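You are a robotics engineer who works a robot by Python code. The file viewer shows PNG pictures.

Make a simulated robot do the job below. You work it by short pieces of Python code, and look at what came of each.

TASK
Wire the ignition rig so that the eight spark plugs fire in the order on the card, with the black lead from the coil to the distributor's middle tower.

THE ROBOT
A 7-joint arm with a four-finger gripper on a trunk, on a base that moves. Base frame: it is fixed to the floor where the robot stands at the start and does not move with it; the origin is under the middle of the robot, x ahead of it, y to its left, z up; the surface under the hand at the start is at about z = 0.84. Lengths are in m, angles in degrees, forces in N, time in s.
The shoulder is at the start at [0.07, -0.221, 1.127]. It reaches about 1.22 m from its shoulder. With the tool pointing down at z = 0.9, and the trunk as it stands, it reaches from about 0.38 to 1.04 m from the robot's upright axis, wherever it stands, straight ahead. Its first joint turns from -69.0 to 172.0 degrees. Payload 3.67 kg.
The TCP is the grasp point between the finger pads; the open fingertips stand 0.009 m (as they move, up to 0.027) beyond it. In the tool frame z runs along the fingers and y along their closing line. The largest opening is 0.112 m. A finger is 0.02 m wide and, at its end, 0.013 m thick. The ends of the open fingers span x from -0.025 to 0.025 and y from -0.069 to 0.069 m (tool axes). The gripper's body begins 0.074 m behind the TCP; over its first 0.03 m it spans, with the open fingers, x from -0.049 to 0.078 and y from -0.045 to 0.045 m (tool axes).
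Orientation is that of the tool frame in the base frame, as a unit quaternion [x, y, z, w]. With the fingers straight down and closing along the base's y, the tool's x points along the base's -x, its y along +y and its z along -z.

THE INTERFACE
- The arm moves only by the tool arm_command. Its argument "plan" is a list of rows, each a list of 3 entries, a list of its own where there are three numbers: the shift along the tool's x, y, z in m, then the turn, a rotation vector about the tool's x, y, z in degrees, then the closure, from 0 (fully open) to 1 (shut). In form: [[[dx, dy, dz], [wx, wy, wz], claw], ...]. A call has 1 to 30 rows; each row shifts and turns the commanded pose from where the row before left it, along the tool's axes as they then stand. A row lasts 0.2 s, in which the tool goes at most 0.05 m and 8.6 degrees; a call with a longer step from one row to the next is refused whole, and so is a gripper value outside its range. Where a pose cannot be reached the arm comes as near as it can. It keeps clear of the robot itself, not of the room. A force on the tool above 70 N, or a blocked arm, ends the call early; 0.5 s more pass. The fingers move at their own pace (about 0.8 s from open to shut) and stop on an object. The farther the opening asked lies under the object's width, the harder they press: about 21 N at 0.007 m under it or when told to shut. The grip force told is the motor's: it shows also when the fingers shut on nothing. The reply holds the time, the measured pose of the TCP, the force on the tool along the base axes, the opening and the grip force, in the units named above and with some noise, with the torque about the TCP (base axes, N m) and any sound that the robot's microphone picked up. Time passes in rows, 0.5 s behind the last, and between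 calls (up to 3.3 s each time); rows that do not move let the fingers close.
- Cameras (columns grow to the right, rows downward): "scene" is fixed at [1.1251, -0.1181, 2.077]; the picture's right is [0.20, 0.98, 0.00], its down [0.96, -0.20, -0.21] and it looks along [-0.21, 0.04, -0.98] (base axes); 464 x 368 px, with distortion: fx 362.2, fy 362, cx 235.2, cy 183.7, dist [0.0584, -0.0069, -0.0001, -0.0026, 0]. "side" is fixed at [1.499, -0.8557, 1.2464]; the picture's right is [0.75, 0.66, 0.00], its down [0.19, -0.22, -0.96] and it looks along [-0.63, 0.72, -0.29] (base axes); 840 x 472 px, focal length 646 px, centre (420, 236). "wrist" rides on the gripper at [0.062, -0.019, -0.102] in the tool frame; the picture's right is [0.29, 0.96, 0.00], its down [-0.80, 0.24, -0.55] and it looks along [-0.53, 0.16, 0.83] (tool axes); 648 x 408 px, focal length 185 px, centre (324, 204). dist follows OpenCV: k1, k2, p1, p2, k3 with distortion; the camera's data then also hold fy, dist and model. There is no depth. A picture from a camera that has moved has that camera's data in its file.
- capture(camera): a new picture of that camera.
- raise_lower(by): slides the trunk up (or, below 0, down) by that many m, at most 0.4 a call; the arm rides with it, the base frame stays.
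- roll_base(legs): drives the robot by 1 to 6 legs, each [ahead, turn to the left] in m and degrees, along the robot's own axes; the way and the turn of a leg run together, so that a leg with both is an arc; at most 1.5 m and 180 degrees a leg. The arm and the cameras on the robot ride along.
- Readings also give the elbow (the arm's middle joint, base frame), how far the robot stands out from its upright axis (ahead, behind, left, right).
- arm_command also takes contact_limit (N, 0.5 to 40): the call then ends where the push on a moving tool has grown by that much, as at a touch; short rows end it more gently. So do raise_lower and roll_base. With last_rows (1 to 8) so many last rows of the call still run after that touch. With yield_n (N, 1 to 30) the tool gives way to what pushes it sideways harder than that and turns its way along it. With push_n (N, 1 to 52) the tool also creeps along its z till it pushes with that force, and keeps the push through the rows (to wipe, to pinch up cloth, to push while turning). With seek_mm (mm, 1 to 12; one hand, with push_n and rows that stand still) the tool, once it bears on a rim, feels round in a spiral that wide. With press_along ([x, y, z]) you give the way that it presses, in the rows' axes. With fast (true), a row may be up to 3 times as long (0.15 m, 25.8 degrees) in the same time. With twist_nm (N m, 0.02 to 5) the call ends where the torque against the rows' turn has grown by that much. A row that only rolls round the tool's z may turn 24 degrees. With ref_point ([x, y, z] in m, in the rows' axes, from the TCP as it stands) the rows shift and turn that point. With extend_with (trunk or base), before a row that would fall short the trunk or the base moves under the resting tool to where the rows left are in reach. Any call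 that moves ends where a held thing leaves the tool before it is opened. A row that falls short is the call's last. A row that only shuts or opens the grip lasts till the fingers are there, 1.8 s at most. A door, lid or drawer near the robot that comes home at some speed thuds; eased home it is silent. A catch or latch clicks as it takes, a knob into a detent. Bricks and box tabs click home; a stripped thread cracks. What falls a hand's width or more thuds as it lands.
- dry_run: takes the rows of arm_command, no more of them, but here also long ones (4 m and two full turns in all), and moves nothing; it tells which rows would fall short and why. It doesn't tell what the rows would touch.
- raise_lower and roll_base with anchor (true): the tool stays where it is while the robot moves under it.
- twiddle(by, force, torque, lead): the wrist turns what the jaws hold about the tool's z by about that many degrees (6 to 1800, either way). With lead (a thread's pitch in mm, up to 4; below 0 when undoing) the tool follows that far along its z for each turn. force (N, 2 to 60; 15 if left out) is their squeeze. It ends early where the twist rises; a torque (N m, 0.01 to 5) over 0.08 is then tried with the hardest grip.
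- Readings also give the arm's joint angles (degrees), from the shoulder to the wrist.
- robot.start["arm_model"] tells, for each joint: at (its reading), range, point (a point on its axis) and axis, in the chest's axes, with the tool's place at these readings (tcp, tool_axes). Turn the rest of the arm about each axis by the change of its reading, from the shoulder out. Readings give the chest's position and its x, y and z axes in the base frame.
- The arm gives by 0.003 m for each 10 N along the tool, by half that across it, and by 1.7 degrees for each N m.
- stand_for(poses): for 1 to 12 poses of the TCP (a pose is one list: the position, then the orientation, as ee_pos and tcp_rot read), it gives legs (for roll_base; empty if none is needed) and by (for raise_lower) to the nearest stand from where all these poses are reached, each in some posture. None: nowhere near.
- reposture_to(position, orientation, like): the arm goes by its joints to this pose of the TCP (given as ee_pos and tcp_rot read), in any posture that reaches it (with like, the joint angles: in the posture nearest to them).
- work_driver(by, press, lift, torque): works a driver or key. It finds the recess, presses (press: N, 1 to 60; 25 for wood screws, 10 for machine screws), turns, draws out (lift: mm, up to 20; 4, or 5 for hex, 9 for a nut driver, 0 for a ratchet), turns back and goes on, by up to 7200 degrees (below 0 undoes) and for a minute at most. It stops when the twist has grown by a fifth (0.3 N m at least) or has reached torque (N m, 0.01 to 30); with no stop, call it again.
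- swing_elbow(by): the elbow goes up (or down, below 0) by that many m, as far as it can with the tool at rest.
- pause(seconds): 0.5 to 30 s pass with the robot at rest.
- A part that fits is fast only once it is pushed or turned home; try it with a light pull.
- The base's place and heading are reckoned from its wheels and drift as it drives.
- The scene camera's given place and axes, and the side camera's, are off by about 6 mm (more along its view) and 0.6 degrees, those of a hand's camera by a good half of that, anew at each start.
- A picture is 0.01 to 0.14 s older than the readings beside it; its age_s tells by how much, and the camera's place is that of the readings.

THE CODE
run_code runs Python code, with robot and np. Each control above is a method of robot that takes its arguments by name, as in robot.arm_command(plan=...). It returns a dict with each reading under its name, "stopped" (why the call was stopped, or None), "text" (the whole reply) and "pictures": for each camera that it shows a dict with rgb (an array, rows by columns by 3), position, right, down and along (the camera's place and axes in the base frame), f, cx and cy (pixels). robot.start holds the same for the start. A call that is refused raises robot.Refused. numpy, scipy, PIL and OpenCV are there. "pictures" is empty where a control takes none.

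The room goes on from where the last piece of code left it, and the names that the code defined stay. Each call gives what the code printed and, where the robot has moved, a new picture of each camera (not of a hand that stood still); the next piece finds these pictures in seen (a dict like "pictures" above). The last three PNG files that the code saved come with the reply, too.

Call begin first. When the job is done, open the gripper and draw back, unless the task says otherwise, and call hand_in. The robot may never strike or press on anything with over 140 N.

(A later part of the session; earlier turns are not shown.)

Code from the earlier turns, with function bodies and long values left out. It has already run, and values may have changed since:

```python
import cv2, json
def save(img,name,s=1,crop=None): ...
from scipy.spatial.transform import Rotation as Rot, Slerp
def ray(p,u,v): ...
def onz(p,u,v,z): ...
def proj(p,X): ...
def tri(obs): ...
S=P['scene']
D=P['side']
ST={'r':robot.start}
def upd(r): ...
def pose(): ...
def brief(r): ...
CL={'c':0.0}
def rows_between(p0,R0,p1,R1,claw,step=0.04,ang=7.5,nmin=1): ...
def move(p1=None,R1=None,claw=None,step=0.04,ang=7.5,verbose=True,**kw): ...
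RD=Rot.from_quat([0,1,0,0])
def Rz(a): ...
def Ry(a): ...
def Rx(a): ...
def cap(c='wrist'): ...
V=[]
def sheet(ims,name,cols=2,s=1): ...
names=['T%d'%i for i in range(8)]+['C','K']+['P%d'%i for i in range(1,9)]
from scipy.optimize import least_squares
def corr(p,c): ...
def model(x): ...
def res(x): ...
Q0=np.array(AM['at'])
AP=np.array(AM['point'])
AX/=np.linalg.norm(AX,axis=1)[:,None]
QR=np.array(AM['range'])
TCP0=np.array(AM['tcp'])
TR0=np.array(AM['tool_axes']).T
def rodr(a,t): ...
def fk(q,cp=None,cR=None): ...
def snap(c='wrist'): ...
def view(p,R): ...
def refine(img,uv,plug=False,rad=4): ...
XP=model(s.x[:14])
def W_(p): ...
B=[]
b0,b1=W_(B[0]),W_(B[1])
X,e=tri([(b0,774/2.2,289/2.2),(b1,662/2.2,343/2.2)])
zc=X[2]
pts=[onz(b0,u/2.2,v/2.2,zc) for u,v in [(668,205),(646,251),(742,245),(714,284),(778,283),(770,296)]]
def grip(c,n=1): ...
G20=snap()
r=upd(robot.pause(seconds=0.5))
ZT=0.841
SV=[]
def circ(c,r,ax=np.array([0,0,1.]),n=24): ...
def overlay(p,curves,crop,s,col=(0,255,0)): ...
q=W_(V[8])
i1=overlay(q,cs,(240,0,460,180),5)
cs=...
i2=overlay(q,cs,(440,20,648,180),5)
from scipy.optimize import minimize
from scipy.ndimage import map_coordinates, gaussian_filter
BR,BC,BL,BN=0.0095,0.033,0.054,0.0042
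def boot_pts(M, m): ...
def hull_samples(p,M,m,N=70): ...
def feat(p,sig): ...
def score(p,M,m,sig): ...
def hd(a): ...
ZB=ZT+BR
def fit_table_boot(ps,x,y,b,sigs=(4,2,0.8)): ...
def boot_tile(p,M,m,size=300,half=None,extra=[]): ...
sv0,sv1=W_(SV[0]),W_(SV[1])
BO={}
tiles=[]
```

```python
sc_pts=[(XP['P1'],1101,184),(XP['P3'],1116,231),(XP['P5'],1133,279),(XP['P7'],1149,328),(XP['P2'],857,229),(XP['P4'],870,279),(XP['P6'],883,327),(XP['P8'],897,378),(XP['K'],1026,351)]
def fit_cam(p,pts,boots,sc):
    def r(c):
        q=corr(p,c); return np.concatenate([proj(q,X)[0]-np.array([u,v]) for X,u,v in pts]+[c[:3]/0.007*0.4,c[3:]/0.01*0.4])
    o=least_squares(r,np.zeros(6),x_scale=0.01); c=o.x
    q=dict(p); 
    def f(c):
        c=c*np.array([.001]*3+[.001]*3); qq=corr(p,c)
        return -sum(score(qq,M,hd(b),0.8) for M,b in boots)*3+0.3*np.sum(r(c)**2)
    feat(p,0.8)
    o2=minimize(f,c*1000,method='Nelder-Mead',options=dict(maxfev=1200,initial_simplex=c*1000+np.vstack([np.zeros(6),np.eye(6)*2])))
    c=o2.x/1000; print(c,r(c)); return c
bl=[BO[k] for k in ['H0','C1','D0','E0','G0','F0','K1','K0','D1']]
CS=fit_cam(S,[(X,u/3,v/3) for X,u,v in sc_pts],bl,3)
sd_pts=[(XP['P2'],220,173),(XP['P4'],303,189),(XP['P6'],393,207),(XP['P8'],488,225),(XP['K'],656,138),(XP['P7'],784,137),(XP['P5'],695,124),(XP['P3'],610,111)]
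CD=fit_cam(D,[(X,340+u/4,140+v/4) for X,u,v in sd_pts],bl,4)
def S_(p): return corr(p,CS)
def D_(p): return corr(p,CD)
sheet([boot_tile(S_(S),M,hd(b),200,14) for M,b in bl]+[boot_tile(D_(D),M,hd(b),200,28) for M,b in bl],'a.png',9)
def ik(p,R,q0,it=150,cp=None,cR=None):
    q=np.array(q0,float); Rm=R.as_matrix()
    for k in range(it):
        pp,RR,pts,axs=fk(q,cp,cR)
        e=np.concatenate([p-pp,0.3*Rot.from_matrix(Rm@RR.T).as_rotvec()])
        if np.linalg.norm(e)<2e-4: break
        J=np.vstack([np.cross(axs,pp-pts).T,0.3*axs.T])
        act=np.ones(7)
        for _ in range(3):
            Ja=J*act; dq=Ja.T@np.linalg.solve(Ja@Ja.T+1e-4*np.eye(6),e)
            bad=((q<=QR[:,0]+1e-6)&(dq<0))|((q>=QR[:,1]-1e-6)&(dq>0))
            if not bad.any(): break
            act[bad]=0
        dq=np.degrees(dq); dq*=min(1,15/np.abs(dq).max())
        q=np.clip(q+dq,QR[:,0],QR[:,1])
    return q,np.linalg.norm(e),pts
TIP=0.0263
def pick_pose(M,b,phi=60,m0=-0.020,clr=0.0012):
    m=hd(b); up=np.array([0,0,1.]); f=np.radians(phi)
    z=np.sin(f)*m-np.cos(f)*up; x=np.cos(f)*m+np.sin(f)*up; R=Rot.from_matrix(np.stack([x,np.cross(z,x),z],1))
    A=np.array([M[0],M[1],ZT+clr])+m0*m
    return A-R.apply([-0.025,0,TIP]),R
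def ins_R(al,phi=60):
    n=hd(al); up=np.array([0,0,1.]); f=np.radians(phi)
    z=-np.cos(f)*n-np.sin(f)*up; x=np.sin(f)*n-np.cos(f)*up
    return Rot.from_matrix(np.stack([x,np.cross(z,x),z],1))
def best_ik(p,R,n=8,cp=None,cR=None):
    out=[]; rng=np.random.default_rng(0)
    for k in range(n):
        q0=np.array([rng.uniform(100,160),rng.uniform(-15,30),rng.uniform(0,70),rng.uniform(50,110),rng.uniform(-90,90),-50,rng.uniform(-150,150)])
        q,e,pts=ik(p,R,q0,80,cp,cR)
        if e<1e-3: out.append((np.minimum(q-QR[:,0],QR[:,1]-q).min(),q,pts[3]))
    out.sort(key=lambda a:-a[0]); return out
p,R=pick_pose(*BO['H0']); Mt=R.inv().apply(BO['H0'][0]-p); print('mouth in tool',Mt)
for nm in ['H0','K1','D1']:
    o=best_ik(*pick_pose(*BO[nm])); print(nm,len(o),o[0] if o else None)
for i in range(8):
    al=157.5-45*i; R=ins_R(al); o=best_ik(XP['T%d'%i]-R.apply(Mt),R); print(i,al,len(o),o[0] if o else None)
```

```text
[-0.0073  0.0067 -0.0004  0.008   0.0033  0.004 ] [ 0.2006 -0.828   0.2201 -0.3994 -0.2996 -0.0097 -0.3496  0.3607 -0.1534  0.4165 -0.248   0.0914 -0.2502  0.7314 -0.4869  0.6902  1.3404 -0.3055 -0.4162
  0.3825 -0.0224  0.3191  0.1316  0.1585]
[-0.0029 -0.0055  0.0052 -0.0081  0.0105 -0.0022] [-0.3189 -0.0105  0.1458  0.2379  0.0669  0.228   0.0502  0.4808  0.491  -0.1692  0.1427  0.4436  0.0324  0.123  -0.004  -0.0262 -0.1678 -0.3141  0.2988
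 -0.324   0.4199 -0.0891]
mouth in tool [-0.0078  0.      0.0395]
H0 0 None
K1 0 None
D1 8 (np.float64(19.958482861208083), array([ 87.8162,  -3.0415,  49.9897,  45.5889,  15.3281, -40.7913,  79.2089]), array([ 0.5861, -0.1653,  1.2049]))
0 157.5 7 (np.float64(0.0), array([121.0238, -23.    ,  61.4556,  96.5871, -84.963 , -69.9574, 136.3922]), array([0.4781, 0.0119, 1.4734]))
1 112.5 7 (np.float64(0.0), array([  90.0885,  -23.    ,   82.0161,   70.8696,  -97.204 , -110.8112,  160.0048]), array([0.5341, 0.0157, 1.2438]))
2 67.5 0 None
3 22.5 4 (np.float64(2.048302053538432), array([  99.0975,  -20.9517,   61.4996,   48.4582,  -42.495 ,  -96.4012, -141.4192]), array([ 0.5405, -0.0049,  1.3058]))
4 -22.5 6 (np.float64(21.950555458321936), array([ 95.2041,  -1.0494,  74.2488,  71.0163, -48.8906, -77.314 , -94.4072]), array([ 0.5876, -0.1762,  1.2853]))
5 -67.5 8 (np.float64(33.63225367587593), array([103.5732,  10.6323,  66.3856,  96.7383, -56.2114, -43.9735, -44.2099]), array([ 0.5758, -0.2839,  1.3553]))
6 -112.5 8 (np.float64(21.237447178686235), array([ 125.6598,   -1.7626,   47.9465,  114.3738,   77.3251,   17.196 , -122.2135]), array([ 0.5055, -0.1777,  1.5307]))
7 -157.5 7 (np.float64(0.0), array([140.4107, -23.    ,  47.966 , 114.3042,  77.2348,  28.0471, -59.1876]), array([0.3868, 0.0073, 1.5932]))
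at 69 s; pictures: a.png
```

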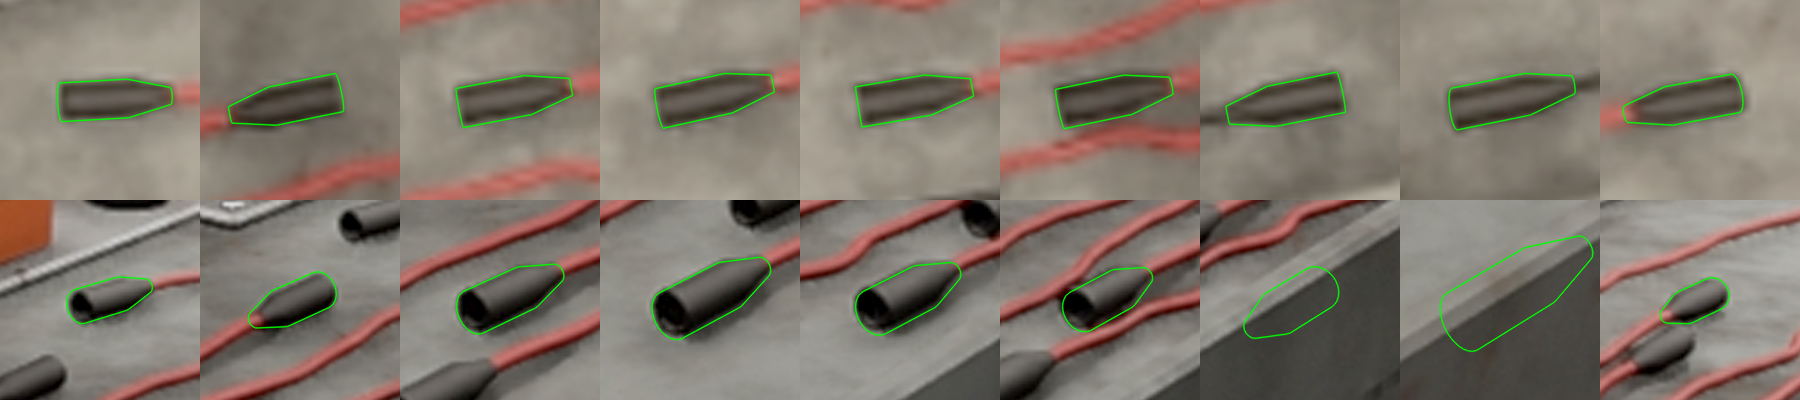

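```python
SH=AP[1].copy(); EL=AP[3].copy(); WR=AP[5].copy()
print(np.linalg.norm(EL-SH),np.linalg.norm(WR-EL),np.linalg.norm(TCP0-WR))
def ang_about(a,u,v):
    u=u-a*(u@a); v=v-a*(v@a); return np.arctan2(a@np.cross(u,v),u@v)
def two_axis(a1,a2,u,v):  # R(a1,t1)R(a2,t2)u=v
    c=a1@a2; al=(c*(a2@u)-a1@v)/(c*c-1); be=(c*(a1@v)-a2@u)/(c*c-1); cr=np.cross(a1,a2)
    g=(u@u-al*al-be*be-2*al*be*c)/(cr@cr)
    if g<0: return []
    return [(ang_about(a1,z,v),ang_about(a2,u,z)) for z in (al*a1+be*a2+s*np.sqrt(g)*cr for s in (1,-1))]
def three_axis(a1,a2,a3,R):
    out=[]
    for t1,t2 in two_axis(a1,a2,a3,R@a3):
        R3=(rodr(a1,t1)@rodr(a2,t2)).T@R; u=np.cross(a3,a2); out.append(np.degrees([t1,t2,ang_about(a3,u,R3@u)]))
    return out
def wrapq(q,lo):
    mid=QR[lo:lo+len(q)].mean(1); return (q-mid+180)%360-180+mid
_t=np.radians(np.linspace(QR[3,0],QR[3,1],300)-Q0[3]); _d=np.array([np.linalg.norm(EL+rodr(AX[3],t)@(WR-EL)-SH) for t in _t]); _k=np.argmax(_d)
def aik(p,R,cp=None,cR=None,nps=36):
    cp=np.array(ST['r']['chest position']) if cp is None else cp
    cR=np.array(ST['r']['chest axes']).T if cR is None else cR
    Rt=cR.T@R.as_matrix()@TR0.T; w=cR.T@(p-cp)-Rt@(TCP0-WR)-SH; d=np.linalg.norm(w)
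    if d>_d[_k] or d<_d[-1]: return []
    t4=np.interp(d,_d[_k:][::-1],_t[_k:][::-1]); R4=rodr(AX[3],t4); w0=EL+R4@(WR-EL)-SH
    a=np.cross(w0,w); R0=rodr(a/np.linalg.norm(a),np.arctan2(np.linalg.norm(a),w0@w)); out=[]
    for ps in np.linspace(0,2*np.pi,nps,endpoint=False):
        Rs=rodr(w/d,ps)@R0; el=cp+cR@(SH+Rs@(EL-SH))
        if el[2]<cp[2]-0.05: continue
        for s3 in three_axis(AX[0],AX[1],AX[2],Rs):
            q3=wrapq(s3+Q0[:3],0)
            if (q3<QR[:3,0]).any() or (q3>QR[:3,1]).any(): continue
            for w3 in three_axis(AX[4],AX[5],AX[6],(Rs@R4).T@Rt):
                q=np.concatenate([q3,[np.degrees(t4)+Q0[3]],wrapq(w3+Q0[4:],4)])
                mg=np.minimum(q-QR[:,0],QR[:,1]-q).min()
                if mg>0: out.append((mg,q,el))
    out.sort(key=lambda a:-a[0]); return out
p,R=pose(); o=aik(p,R); print(len(o),o[0],fk(o[0][1])[0],p)
tests={}
for i in range(8):
    al=157.5-45*i; R=ins_R(al); tests['T%d'%i]=(XP['T%d'%i]-R.apply(Mt),R)
for nm,(x,y,b) in dict(C=(0.878,0.04,90),F=(1.0,0.47,90),G=(1.035,0.36,90),H=(0.905,0.635,82),far=(1.0,0.2,0),farl=(0.95,0.55,20),A=(0.52,0.04,86),rt=(0.9,0.0,-60)).items():
    tests[nm]=pick_pose([x,y,ZB],b)
print(list(tests))
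for bx,by,h in [(0,0,0),(0,0,30),(0,0,50),(0.05,0.3,0),(0.05,0.45,0),(0.05,0.3,20),(0.05,0.2,30),(0.05,0.6,0)]:
  for cz in (1.13,1.25):
    row=[]
    for nm,(p,R) in tests.items():
        o=[a for a in aik(p,R,np.array([bx,by,cz]),Rz(h).as_matrix(),24) if a[2][2]>1.2]; row.append(int(o[0][0]) if o else -1)
    print((bx,by,h,cz),row)
```

```text
0.5212887971172986 0.4813979434937378 0.22150000000000003
23 (np.float64(36.372323065890214), array([ 97.9855,  13.3723,  60.8441,  49.4009, -65.6878, -75.261 ,  30.6694]), array([ 0.5804, -0.3101,  1.3018])) [ 0.9988 -0.0998  0.9714] [ 0.9988 -0.0998  0.9714]
['T0', 'T1', 'T2', 'T3', 'T4', 'T5', 'T6', 'T7', 'C', 'F', 'G', 'H', 'far', 'farl', 'A', 'rt']
(0, 0, 0, 1.13) [10, 0, -1, 3, 21, 36, 29, 25, 46, -1, -1, -1, 22, -1, 9, 16]
(0, 0, 0, 1.25) [9, -1, -1, 5, 23, 37, 29, 24, 50, -1, -1, -1, 19, -1, 16, 16]
(0, 0, 30, 1.13) [30, 25, 21, 28, 45, 28, 13, 14, 42, 40, 49, 27, 47, 28, -1, 35]
(0, 0, 30, 1.25) [29, 23, 26, 35, 50, 29, 13, 14, 53, 40, 43, 30, 46, 30, 5, 34]
(0, 0, 50, 1.13) [19, 32, 23, 32, 37, 19, 3, 4, 31, 57, 53, 62, 36, 55, -1, 37]
(0, 0, 50, 1.25) [20, 37, 31, 40, 38, 19, 3, 4, 47, 60, 61, 64, 41, 55, 2, 42]
(0.05, 0.3, 0, 1.13) [9, 23, 23, 25, 41, 24, 6, -1, 55, 32, 32, 29, 41, 27, 13, 36]
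(0.05, 0.3, 0, 1.25) [9, 26, 25, 31, 41, 24, 6, -1, 56, 29, 34, 26, 47, 24, 19, 35]
(0.05, 0.45, 0, 1.13) [-1, 15, 30, 23, 37, 24, 6, -1, 40, 43, 43, 43, 39, 41, 26, 41]
(0.05, 0.45, 0, 1.25) [-1, 15, 32, 29, 38, 24, 6, -1, 41, 41, 41, 41, 45, 40, 31, 38]
(0.05, 0.3, 20, 1.13) [-1, 17, 30, 32, 30, 14, -1, -1, 36, 60, 64, 53, 30, 39, 9, 31]
(0.05, 0.3, 20, 1.25) [-1, 17, 32, 33, 30, 14, -1, -1, 58, 63, 62, 53, 36, 45, 16, 37]
(0.05, 0.2, 30, 1.13) [4, 22, 30, 36, 28, 12, -1, -1, 36, 60, 60, 54, 28, 42, 1, 29]
(0.05, 0.2, 30, 1.25) [4, 22, 35, 37, 29, 12, -1, -1, 44, 69, 68, 57, 34, 48, 8, 35]
(0.05, 0.6, 0, 1.13) [-1, 7, 25, 27, 32, 30, 12, -1, 16, 47, 32, 55, 43, 35, 30, 40]
(0.05, 0.6, 0, 1.25) [-1, 7, 25, 35, 39, 30, 12, -1, 19, 50, 29, 54, 49, 41, 43, 38]
at 69 s; pictures: none, as the robot has not moved
```

```python
def vert_R(b): return Rz(b-180)*RD   # tool x along azimuth b
M,b=BO['K1']
tgt=np.array([M[0],M[1]-0.018,0.96])
r=move(tgt,Rx(0)*Ry(-10)*vert_R(-90),claw=0.7)
for i in range(3): print(brief(upd(robot.pause(seconds=0.5))))
for i in range(2): grip(0.7)
for i in range(3): move(tgt,Ry(-10)*vert_R(-90)); print(brief(upd(robot.pause(seconds=0.5))))
print(ST['r']['text'])
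w=W_(snap()); M2,b2,sc=fit_table_boot([w],M[0],M[1],b); print(M2,b2,sc)
sheet([boot_tile(w,M2,hd(b2))],'a.png',1)
```

```text
t=71.8 pos=[1.0723, -0.0417, 0.9597] F=[1.1, -0.6, -0.3] T=[0.02, 0.02, 0.02] op=0.0334 gf=0.0 stop=None err [-0.1  0.3 -0.3] 0.12
t=72.3 pos=[1.0727, -0.0415, 0.9598] F=[0.3, -0.2, 0.4] T=[0.04, 0.0, 0.01] op=0.0334 gf=0.0 stop=None
t=72.8 pos=[1.0728, -0.0416, 0.9597] F=[-0.1, 0.1, -0.6] T=[-0.02, 0.02, -0.01] op=0.0334 gf=0.1 stop=None
t=73.3 pos=[1.0728, -0.0416, 0.9596] F=[-0.3, -0.7, -0.8] T=[-0.01, 0.03, 0.0] op=0.0334 gf=0.0 stop=None
t=73.5 pos=[1.0728, -0.0416, 0.9597] F=[-0.3, -0.5, 0.0] T=[-0.01, 0.01, 0.01] op=0.0334 gf=0.1 stop=None
t=73.8 pos=[1.0728, -0.0416, 0.9596] F=[0.3, 0.4, 0.4] T=[-0.01, -0.04, -0.03] op=0.0334 gf=0.1 stop=None
t=74.5 pos=[1.0719, -0.0443, 0.96] F=[-0.5, -0.1, 0.6] T=[0.0, 0.0, -0.03] op=0.0334 gf=0.0 stop=None err [-0.5 -2.3  0. ] 0.29
t=75.0 pos=[1.0721, -0.0439, 0.9597] F=[0.3, 0.0, -1.5] T=[-0.01, 0.01, 0.01] op=0.0334 gf=0.1 stop=None
t=75.6 pos=[1.0715, -0.0416, 0.9602] F=[0.4, -0.6, 0.2] T=[-0.01, -0.02, 0.03] op=0.0334 gf=0.0 stop=None err [-0.9  0.4  0.2] 0.62
t=76.1 pos=[1.0715, -0.0413, 0.9602] F=[1.1, 0.0, 0.1] T=[0.02, 0.0, -0.01] op=0.0334 gf=0.0 stop=None
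t=76.7 pos=[1.0731, -0.0423, 0.9594] F=[-0.3, -0.4, 0.1] T=[-0.05, 0.01, 0.01] op=0.0334 gf=0.0 stop=None err [ 0.7 -0.3 -0.6] 0.46
t=77.2 pos=[1.073, -0.0425, 0.9595] F=[0.6, -0.2, 0.7] T=[0.04, -0.02, 0.01] op=0.0334 gf=0.0 stop=None
t: 77.2
ee_pos: [1.073, -0.0425, 0.9595]
tcp_rot: [0.706, -0.703, 0.064, -0.062]
ft_force: [0.6, -0.2, 0.7]
mean force: [-0.07, -0.09, 0.23]
wrist_torque: [0.04, -0.02, 0.01]
opening: 0.0334
grip_force: 0.0
joint angles: [96.4, 0.9, 49.5, 31.6, -55.8, -66.8, -65.4]
elbow: [0.5873, -0.1993, 1.2716]
trunk travel left (down, up): [-0.687, 0.153]
robot x, y, heading: [0.001, -0.0049, 0.2]
stands out: [1.107, 0.28, 0.3, 0.305]
chest position: [0.0006, -0.001, 1.2382]
chest axes: [[1.0, 0.0, -0.0002], [0.0, 1.0, 0.0003], [0.0002, -0.0003, 1.0]]
[ 1.0705 -0.0241  0.8505] 88.98282507262954 0.5364504676243316
at 78 s; pictures: scene, wrist, side, a.png
```

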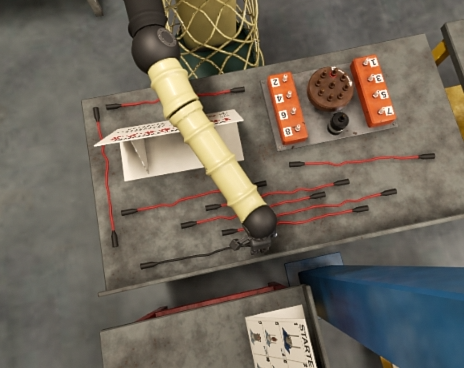

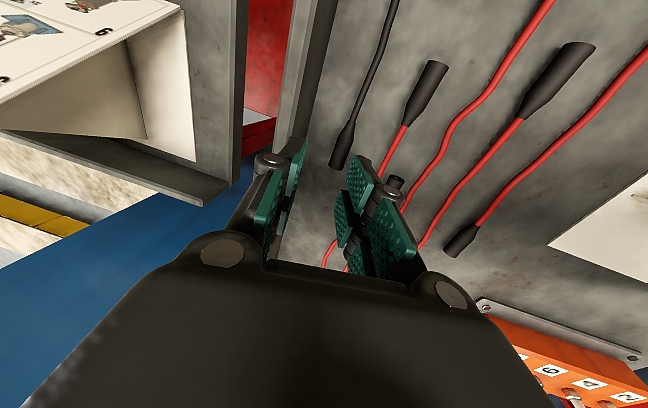

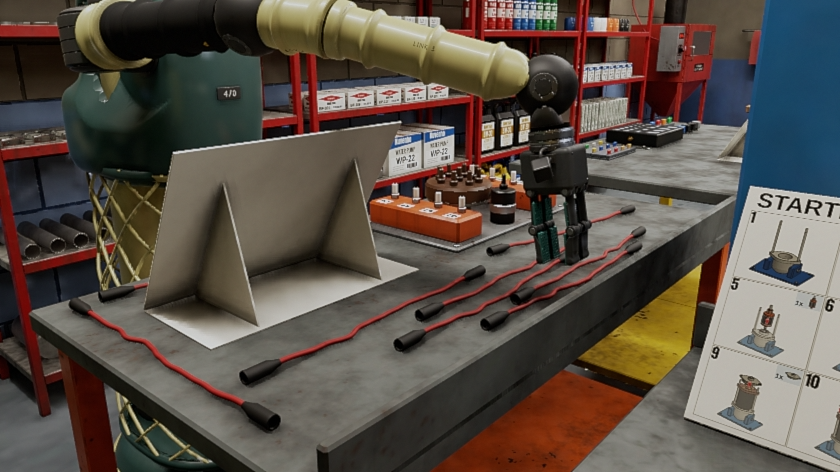

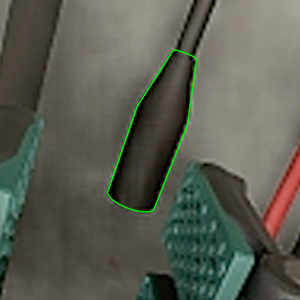

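```python
CARD=np.array([[0.615+(0.735-0.615)*t,y,0.845+(1.108-0.845)*t] for t in np.linspace(0,1,14) for y in np.linspace(-0.445,-0.012,22)])
def segd(a,b,X):
    t=np.clip((X-a)@(b-a)/((b-a)@(b-a)),0,1); return np.linalg.norm(X-a-np.outer(t,b-a),axis=1).min()
def clear(q):
    p,R,pts,_=fk(q)
    return min(segd(pts[1],pts[3],CARD)-0.07,segd(pts[3],pts[5],CARD)-0.06,segd(pts[5],p-R[:,2]*0.09,CARD)-0.06)
def st():
    r=ST['r']; print('q',r['joint angles'],'elbow',r['elbow'],'clear',round(clear(r['joint angles']),3),'chest',r['chest position'],r['robot x, y, heading'])
st()
move([1.0,-0.02,1.05]); move([0.9,0.1,1.12],vert_R(-90)); st()
r=upd(robot.roll_base(legs=[[0,27]],anchor=True)); print(r['text'])
r=upd(robot.raise_lower(by=0.08,anchor=True)); st()
```

```text
q [96.4, 0.9, 49.5, 31.6, -55.8, -66.8, -65.4] elbow [0.5873, -0.1993, 1.2716] clear 0.071 chest [0.0006, -0.001, 1.2382] [0.001, -0.0049, 0.2]
t=78.7 pos=[1.001, -0.0192, 1.053] F=[-0.4, 0.9, 0.5] T=[-0.01, -0.02, 0.0] op=0.0334 gf=0.1 stop=None err [1.  0.8 3. ] 0.2
t=80.1 pos=[0.9003, 0.0999, 1.1221] F=[-0.3, 0.5, -0.4] T=[0.0, 0.0, 0.0] op=0.0334 gf=0.0 stop=None err [ 0.3 -0.1  2.1] 0.11
q [116.0, 1.5, 50.9, 61.8, -47.4, -73.6, -45.6] elbow [0.5482, -0.2052, 1.4562] clear 0.165 chest [0.0005, 0.0007, 1.2475] [0.001, -0.0049, 0.2]
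t: 84.8
ee_pos: [0.902, 0.095, 1.1201]
tcp_rot: [-0.706, 0.708, 0.001, 0.001]
ft_force: [1.2, 0.3, -0.5]
wrist_torque: [-0.01, -0.03, 0.0]
opening: 0.0334
grip_force: 0.1
joint angles: [128.8, 35.0, 36.2, 84.5, -53.5, -68.4, -36.0]
elbow: [0.6076, -0.2557, 1.4974]
trunk travel left (down, up): [-0.694, 0.146]
robot x, y, heading: [0.0008, 0.0004, 27.0]
stands out: [0.91, 0.28, 0.3, 0.6]
chest position: [0.0012, 0.0003, 1.2455]
chest axes: [[0.8933, 0.4494, -0.0002], [-0.4494, 0.8933, 0.0006], [0.0004, -0.0005, 1.0]]
q [124.0, 34.7, 34.8, 85.5, -55.8, -62.5, -34.7] elbow [0.627, -0.2446, 1.5468] clear 0.163 chest [0.0003, 0.0, 1.3253] [0.0008, 0.0004, 27.0]
at 87 s; pictures: scene, wrist, side
```

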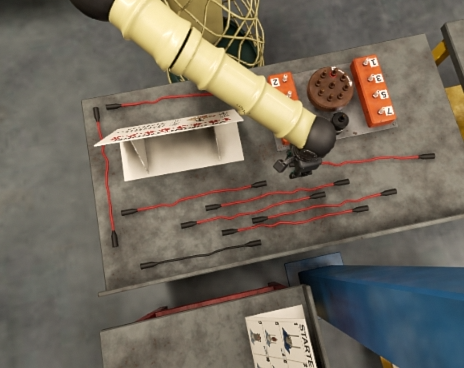

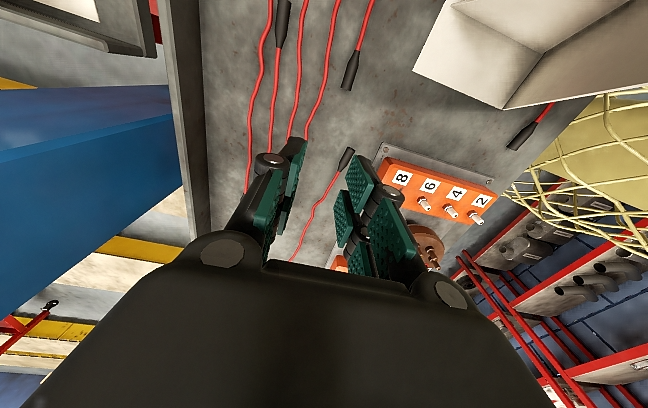

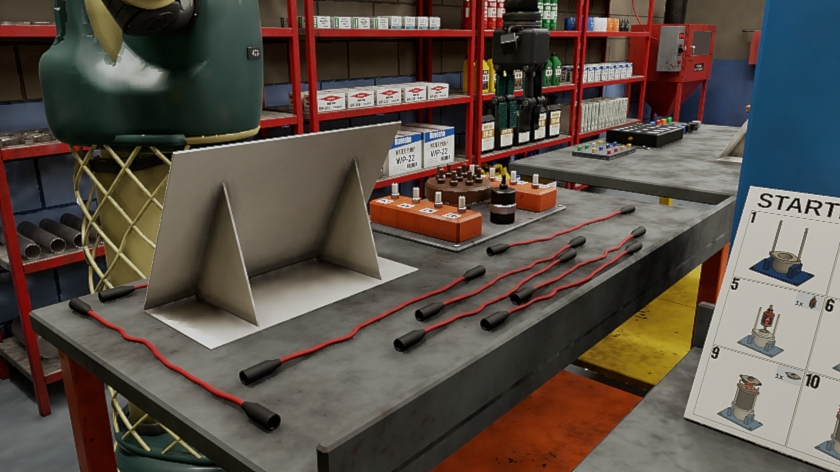

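```python
def safe_move(p1,R1=None,claw=None,seg=0.12,sega=30,verbose=True,minc=0.04,**kw):
    p0,R0=pose(); p1=np.array(p1,float); R1=R0 if R1 is None else R1
    n=max(1,int(np.ceil(np.linalg.norm(p1-p0)/seg)),int(np.ceil(np.degrees((R0.inv()*R1).magnitude())/sega)))
    sl=Slerp([0,1],Rot.concatenate([R0,R1]))
    for i in range(1,n+1):
        p=p0+(p1-p0)*i/n; R=sl(i/n)
        q,e,_=ik(p,R,ST['r']['joint angles'],40)
        if clear(q)<minc+0.03 and ST['r']['elbow'][2]<1.7:
            upd(robot.swing_elbow(by=0.15)); q,e,_=ik(p,R,ST['r']['joint angles'],40)
        if clear(q)<minc: raise RuntimeError(f'card clearance {clear(q):.3f}')
        r=move(p,R,claw,verbose=False,**kw)
        pp,RR=pose()
        if r['stopped'] or np.linalg.norm(pp-p)>0.012 or np.degrees((RR.inv()*R).magnitude())>4:
            print(r['text']); raise RuntimeError('move fell short')
    if verbose: print(brief(r),'err',np.round((pp-p1)*1000,1),'q',r['joint angles'],'clr',round(clear(r['joint angles']),3))
    return r
safe_move([0.64,0.32,1.08],RD,claw=0)
RV=[]
for p,R in [([0.63,0.32,1.04],Rz(15)*RD),([0.62,0.32,1.04],Rz(100)*RD),([0.64,0.33,1.04],Rz(-70)*RD)]:
    safe_move(p,R); RV.append(W_(snap()))
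ims=[overlay(q,[circ(XP[n],0.004) for n in names if (XP[n]-q['position'])@q['along']>0.02],(100,0,560,270),2.5) for q in RV]
sheet(ims,'a.png',1)
```

```text
t=91.2 pos=[0.6403, 0.3215, 1.0807] F=[0.1, -0.6, -0.3] T=[0.03, -0.03, -0.05] op=0.1118 gf=0.1 stop=None err [0.3 1.5 0.7] q [133.4, 0.6, 26.2, 102.8, -32.2, -38.4, 70.9] clr 0.291
t=92.7 pos=[0.6292, 0.3176, 1.0404] F=[-0.1, -0.1, -0.2] T=[0.02, 0.01, -0.02] op=0.1118 gf=0.1 stop=None err [-0.8 -2.4  0.4] q [129.8, 1.5, 27.3, 104.0, -38.8, -35.7, 62.3] clr 0.286
t=97.0 pos=[0.6191, 0.3198, 1.0416] F=[-0.5, -0.1, -0.2] T=[0.01, -0.01, -0.01] op=0.1118 gf=0.1 stop=None err [-0.9 -0.2  1.6] q [122.1, 12.7, 40.7, 104.4, -60.5, -47.4, -7.5] clr 0.292
t=104.8 pos=[0.6408, 0.3292, 1.0398] F=[0.2, 0.1, -0.3] T=[0.01, 0.0, -0.02] op=0.1118 gf=0.0 stop=None err [ 0.8 -0.8 -0.2] q [134.1, -12.2, 15.2, 101.3, -5.5, -31.5, 120.7] clr 0.295
at 105 s; pictures: scene, wrist, side
```

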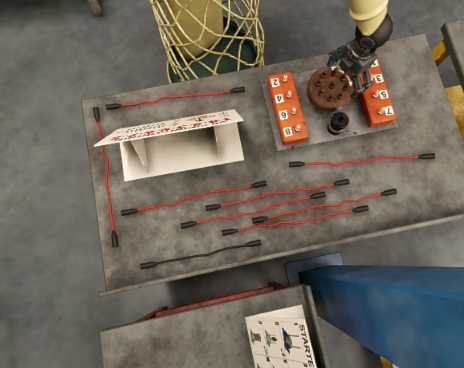

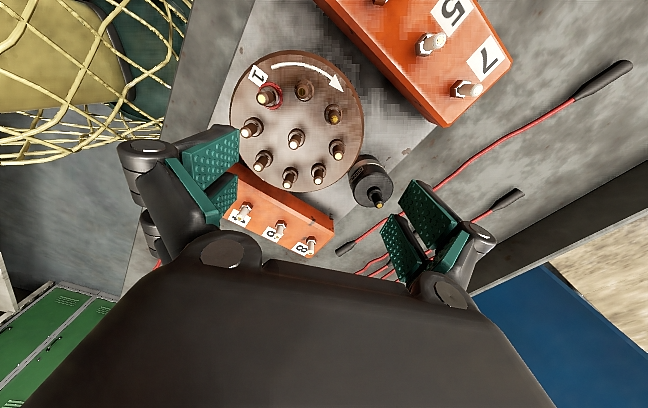

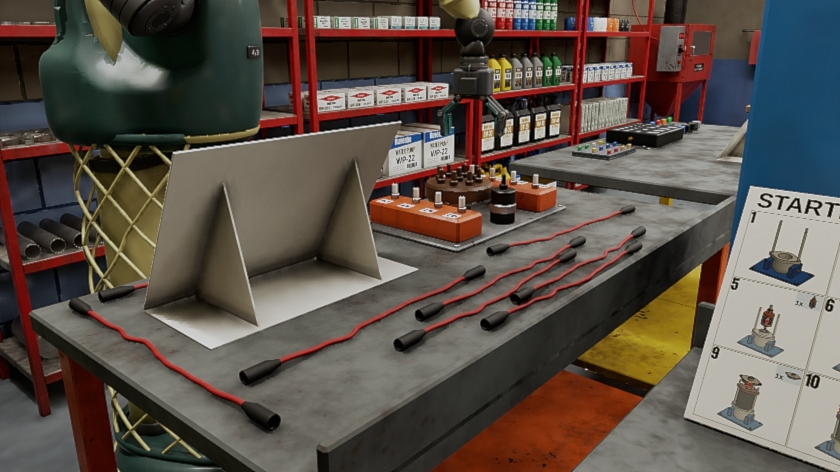

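```python
ims=[overlay(q,[circ(XP[n],0.004) for n in names if (XP[n]-q['position'])@q['along']>0.02],(150,0,520,270),2) for q in RV]
sheet(ims,'b.png',2)
```

```text
at 105 s; pictures: b.png
```

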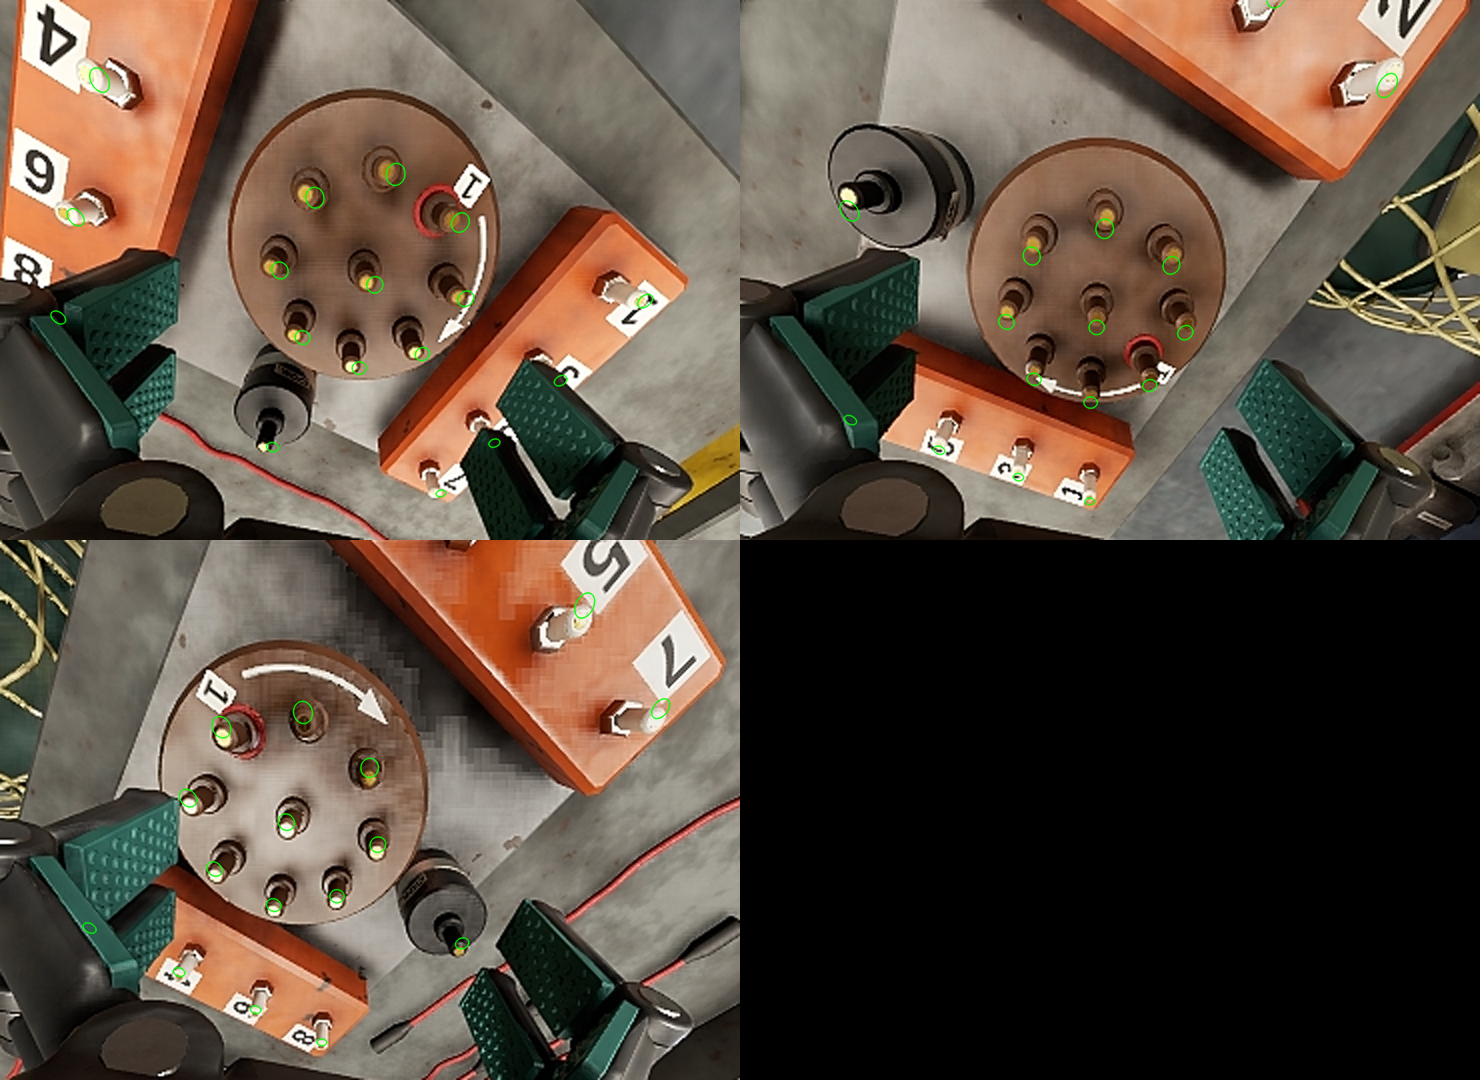

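```python
XP0={k:v.copy() for k,v in XP.items()}
def T_(d,X): return Rz(d[3]).apply(np.array(X)-XP0['C'])+XP0['C']+d[:3]
visR=[['T1','T2','T3','T4','T5','T6','T7','C','P4','P6'],['T3','T4','T5','T6','T7','C','K','P2'],['T0','T2','T3','T4','T5','T6','C','P5']]
d=np.array([0.001,-0.005,0,0])
for it in range(3):
    obs=[]
    for q,ns in zip(RV,visR):
        for n in ns:
            uv0=proj(q,T_(d,XP0[n]))[0]-0.5; uv=refine(q['rgb'],uv0,n[0]=='P',5)
            if np.linalg.norm(uv-uv0)<3: obs.append((q,n,uv+0.5))
    o=least_squares(lambda d:np.concatenate([proj(q,T_(d,XP0[n]))[0]-uv for q,n,uv in obs]),d,loss='soft_l1',f_scale=0.5,x_scale=[1e-3,1e-3,1e-3,0.3]); d=o.x
    print(d,len(obs),np.sqrt(np.mean(o.fun**2)))
DR=d; XP={n:T_(DR,XP0[n]) for n in XP0}
for q in RV: print(np.mean([proj(q,XP[n])[0]-uv for qq,n,uv in obs if qq is q],0))
def drift(p):
    q=dict(p); q['position']=T_(DR,p['position'])
    for k in ('right','down','along'): q[k]=Rz(DR[3]).apply(np.array(p[k]))
    return q
def S_(p): return drift(corr(p,CS))
def D_(p): return drift(corr(p,CD))
print(seen['scene']['position'],S['position'])
for n in names: print(n,XP[n])
BO={k:(T_(DR,M),b+DR[3]) for k,(M,b) in BO.items()}
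```

```text
[ 0.0017 -0.0044  0.0004 -0.5006] 23 0.5585103909328166
[ 0.0018 -0.0043  0.0004 -0.6098] 26 0.7599503406800454
[ 0.0018 -0.0043  0.0004 -0.6114] 26 0.7845526640778397
[-0.2341  0.141 ]
[-0.0138 -0.0377]
[-0.5853 -0.2147]
[ 1.1251 -0.1181  2.077 ] [ 1.1251 -0.1181  2.077 ]
T0 [0.5691 0.3372 0.9607]
T1 [0.5948 0.3624 0.9607]
T2 [0.6308 0.362  0.9607]
T3 [0.6559 0.3363 0.9607]
T4 [0.6555 0.3003 0.9607]
T5 [0.6298 0.2751 0.9607]
T6 [0.5939 0.2755 0.9607]
T7 [0.5687 0.3012 0.9607]
C [0.6123 0.3188 0.9607]
K [0.7358 0.318  0.9589]
P1 [0.5458 0.4649 0.9346]
P2 [0.5422 0.1746 0.9346]
P3 [0.608  0.4641 0.9346]
P4 [0.6044 0.1739 0.9346]
P5 [0.6702 0.4634 0.9346]
P6 [0.6665 0.1731 0.9346]
P7 [0.7323 0.4626 0.9346]
P8 [0.7287 0.1723 0.9346]
at 105 s; pictures: none, as the robot has not moved
```

```python
def cl(op): return float(np.clip(1-op/0.112,0,1))
safe_move([0.8,0.2,1.1],RD)
M,b=BO['K1']; Rk=Ry(-4)*vert_R(b-180)
safe_move([1.0,0.0,1.02],Rk,claw=cl(0.030))
safe_move([M[0]-0.002,M[1]-0.018,0.93],Rk)
w=W_(snap()); M,b,sc=fit_table_boot([w],M[0],M[1],b); print(M,b,sc)
sheet([boot_tile(w,M,hd(b))],'a.png',1)
Rk=Ry(-4)*vert_R(b-180)
tip=M-hd(b)*0.018; tip[2]=ZT+0.0035
pk=tip-Rk.apply([0,0,TIP])
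safe_move(pk+[0,0,0.035],Rk)
r=move(pk,Rk,step=0.006,contact_limit=5); st()
```

```text
t=109.6 pos=[0.8, 0.199, 1.1033] F=[-0.4, 0.4, 0.1] T=[-0.03, 0.01, 0.01] op=0.1118 gf=0.1 stop=None err [ 0.  -1.   3.3] q [131.3, 14.8, 20.4, 94.2, -35.9, -46.1, 56.5] clr 0.177
t=114.5 pos=[0.9976, -0.0036, 1.021] F=[-0.8, 0.3, 0.0] T=[0.03, -0.04, -0.01] op=0.0301 gf=0.0 stop=None err [-2.4 -3.6  1. ] q [115.2, 38.2, 31.5, 74.5, -57.8, -55.6, -44.6] clr 0.193
t=116.4 pos=[1.0666, -0.0474, 0.9291] F=[-0.2, 0.0, 0.1] T=[-0.01, -0.03, -0.04] op=0.0301 gf=0.1 stop=None err [-1.9  3.9 -0.9] q [101.6, 36.7, 35.1, 57.0, -54.2, -54.9, -56.6] clr 0.146
[ 1.0713 -0.0293  0.8505] 89.01216418148204 0.5053235196748591
t=117.6 pos=[1.0695, -0.0498, 0.9048] F=[0.0, -0.3, 1.2] T=[0.0, -0.01, 0.0] op=0.0301 gf=0.0 stop=None err [ 0.3 -2.5 -0.9] q [99.3, 36.3, 35.4, 55.3, -53.2, -53.5, -57.2] clr 0.128
t=119.9 pos=[1.0698, -0.0476, 0.8731] F=[-0.1, -0.1, -0.4] T=[-0.04, 0.0, 0.03] op=0.0301 gf=0.1 stop=None err [ 0.6 -0.3  2.4] 0.32
q [96.8, 35.3, 35.7, 53.3, -52.6, -52.7, -58.2] elbow [0.6798, -0.2225, 1.3428] clear 0.105 chest [0.0008, -0.0009, 1.3208] [0.0008, 0.0004, 27.0]
at 120 s; pictures: scene, wrist, side, a.png
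```

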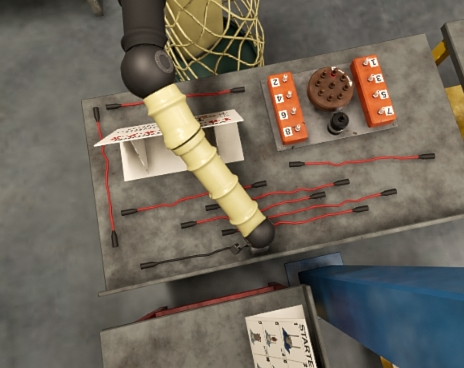

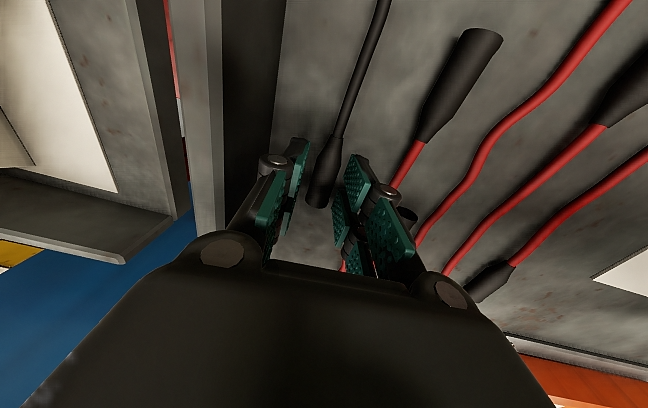

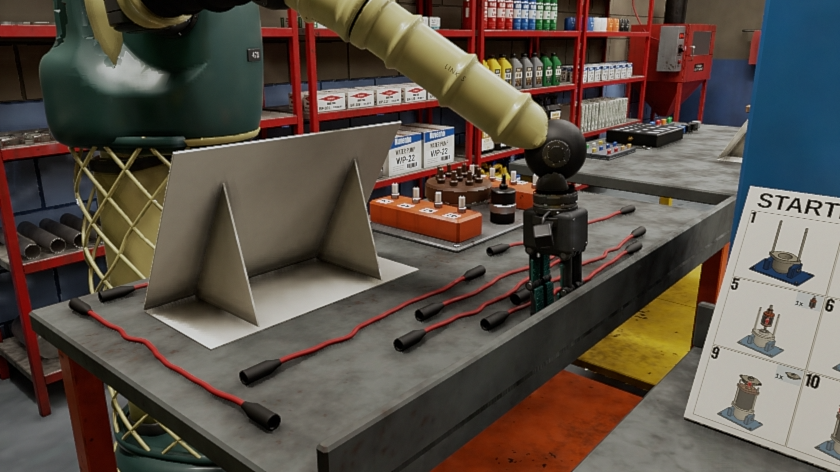

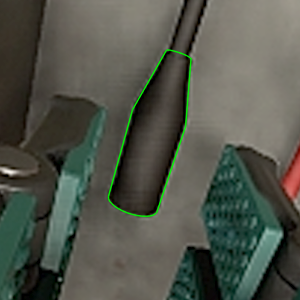

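```python
r=move(pk-[0,0,0.0008],Rk,step=0.003,contact_limit=4)
grip(1.0,2)
p,R=pose()
safe_move(p+[-0.01,-0.03,0.12],Rk)
h1=snap('side')
safe_move(p+[-0.02,-0.10,0.24],Rk)
h2=snap('side')
sheet([h1['rgb'][100:420,330:700],h2['rgb'][100:420,330:700]],'a.png',2,2)
```

```text
t=120.8 pos=[1.0674, -0.0481, 0.8689] F=[-0.4, 0.3, -0.2] T=[0.0, 0.02, 0.0] op=0.0301 gf=0.0 stop=None err [-1.8 -0.8 -1. ] 0.63
t=121.5 pos=[1.0679, -0.0478, 0.8692] F=[-1.0, 0.4, 1.1] T=[0.02, 0.0, -0.02] op=0.0183 gf=20.6 stop=None
t=123.3 pos=[1.0611, -0.0784, 0.9907] F=[0.2, 0.6, 0.4] T=[0.03, -0.02, 0.03] op=0.0183 gf=20.7 stop=None err [ 3.2 -0.6  1.5] q [109.6, 39.6, 31.3, 62.3, -53.2, -57.0, -57.3] clr 0.184
t=125.8 pos=[1.0472, -0.1458, 1.1084] F=[-0.5, 0.4, -0.2] T=[0.03, 0.01, 0.01] op=0.0183 gf=20.7 stop=None err [-0.7  2.  -0.8] q [123.0, 45.2, 26.7, 68.3, -54.0, -63.4, -59.5] clr 0.258
at 126 s; pictures: scene, wrist, side, a.png
```

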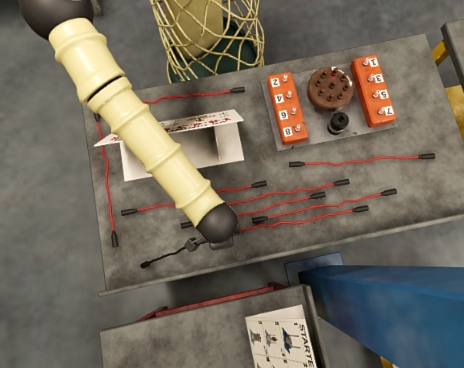

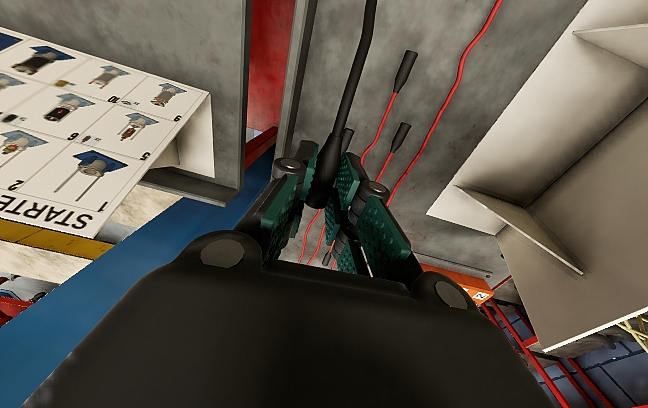

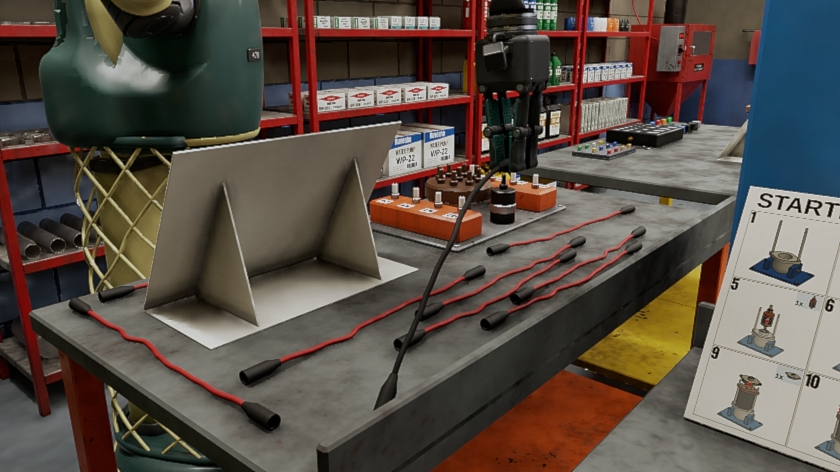

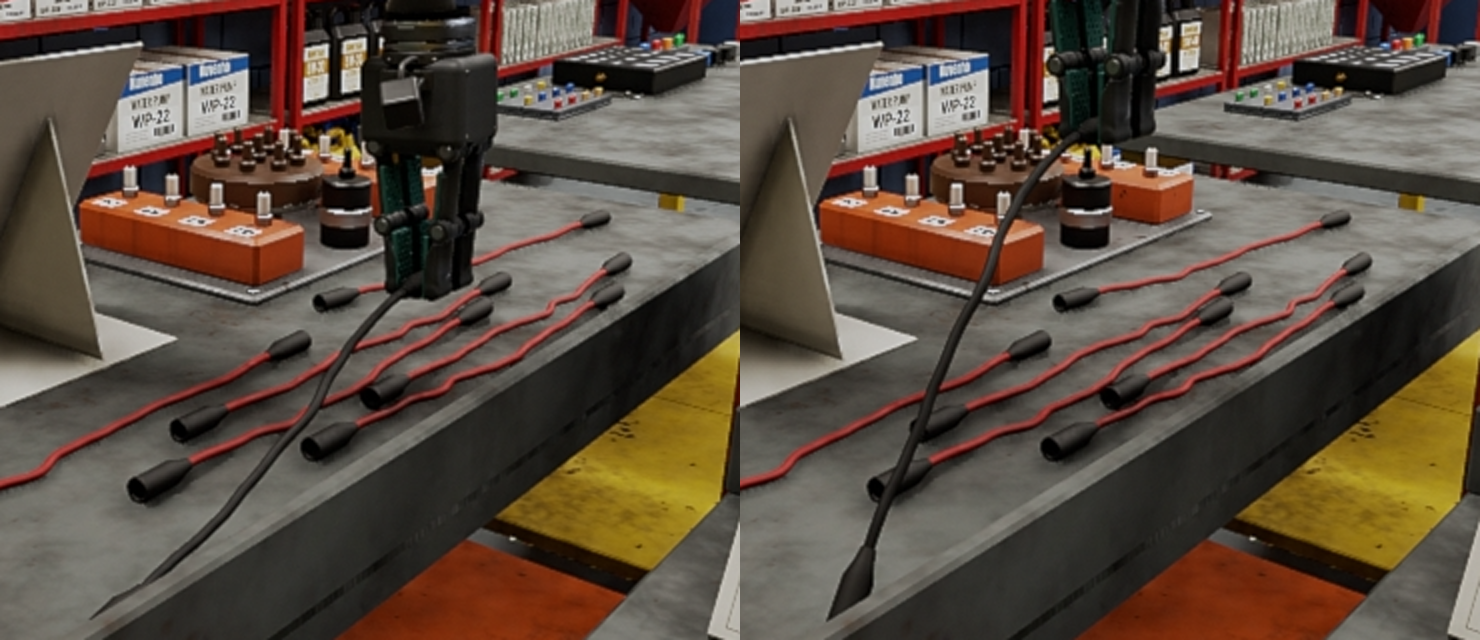

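```python
safe_move([1.0,-0.17,1.25],vert_R(-90))
upd(robot.pause(seconds=2))
h1=snap('side'); h2=snap('scene'); h3=snap()
q=D_(h1)
save(h1['rgb'],'a.png',2,(250,0,700,472))
p,R=pose(); print(proj(q,p+R.apply([0,0,0.018])))
```

```text
t=128.1 pos=[0.9996, -0.1715, 1.2507] F=[1.2, 0.7, -0.6] T=[0.04, -0.02, 0.03] op=0.0183 gf=21.0 stop=None err [-0.4 -1.5  0.7] q [137.3, 46.8, 23.2, 72.6, -51.6, -75.8, -61.3] clr 0.292
[[479.5982  49.5513]]
at 132 s; pictures: scene, wrist, side, a.png
```

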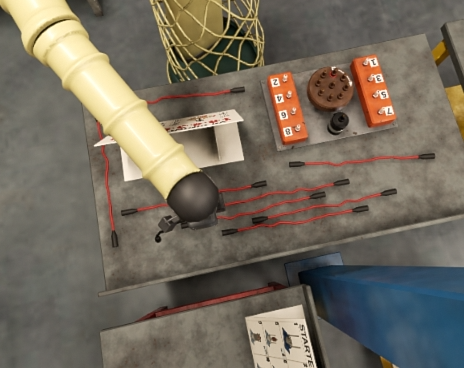

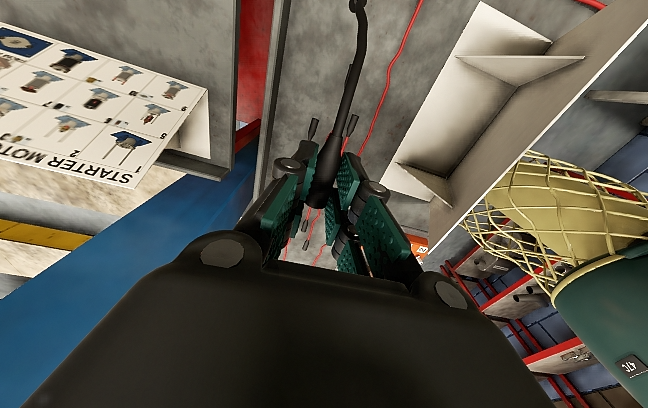

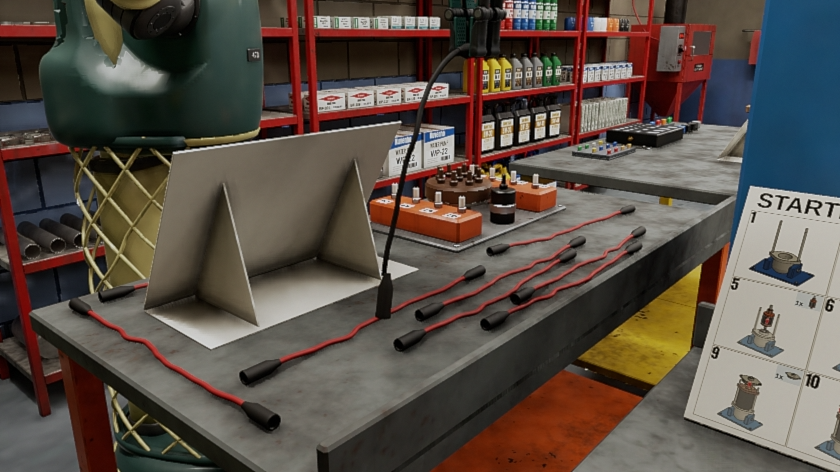

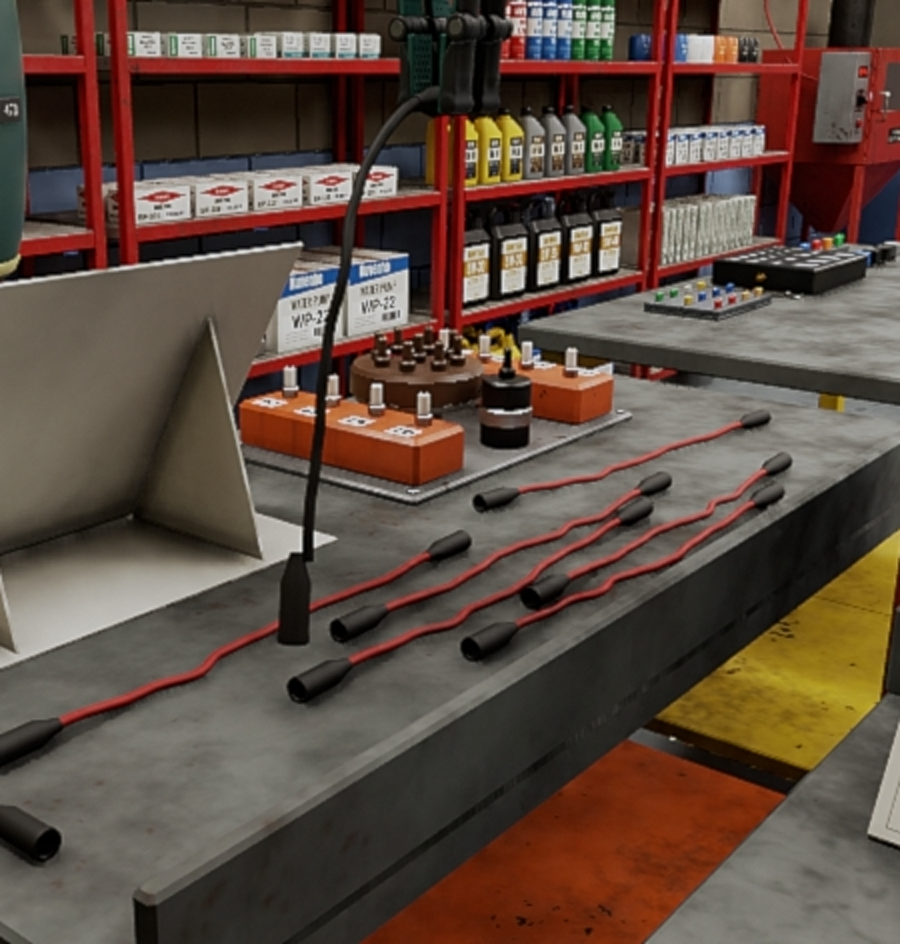

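```python
fb,e=tri([(D_(h1),384,318),(S_(h2),158,239)]); print(fb,e,fb-pose()[0])
safe_move([0.86,0.10,1.25],vert_R(-90),step=0.02,seg=0.4)
safe_move([0.808,0.33,1.22],vert_R(-90),step=0.015,seg=0.4)
upd(robot.pause(seconds=3))
h1=snap('side'); h2=snap('scene')
save(h2['rgb'],'a.png',4,(220,40,464,240))
```

```text
[ 0.9946 -0.35    0.9265] [0.0019, 0.0019] [-0.005  -0.178  -0.3238]
t=138.6 pos=[0.8599, 0.1057, 1.2507] F=[-0.2, 0.5, -0.5] T=[0.02, -0.01, 0.01] op=0.0183 gf=21.3 stop=None err [-0.1  5.7  0.7] q [137.4, 30.9, 29.5, 89.6, -46.4, -66.4, -35.9] clr 0.229
t=143.0 pos=[0.8077, 0.3269, 1.22] F=[0.2, -0.2, -0.7] T=[0.04, -0.03, 0.03] op=0.0183 gf=20.9 stop=None err [-0.3 -3.1  0. ] q [127.7, 12.9, 37.6, 78.6, -40.6, -65.5, -26.8] clr 0.341
at 147 s; pictures: scene, wrist, side, a.png
```

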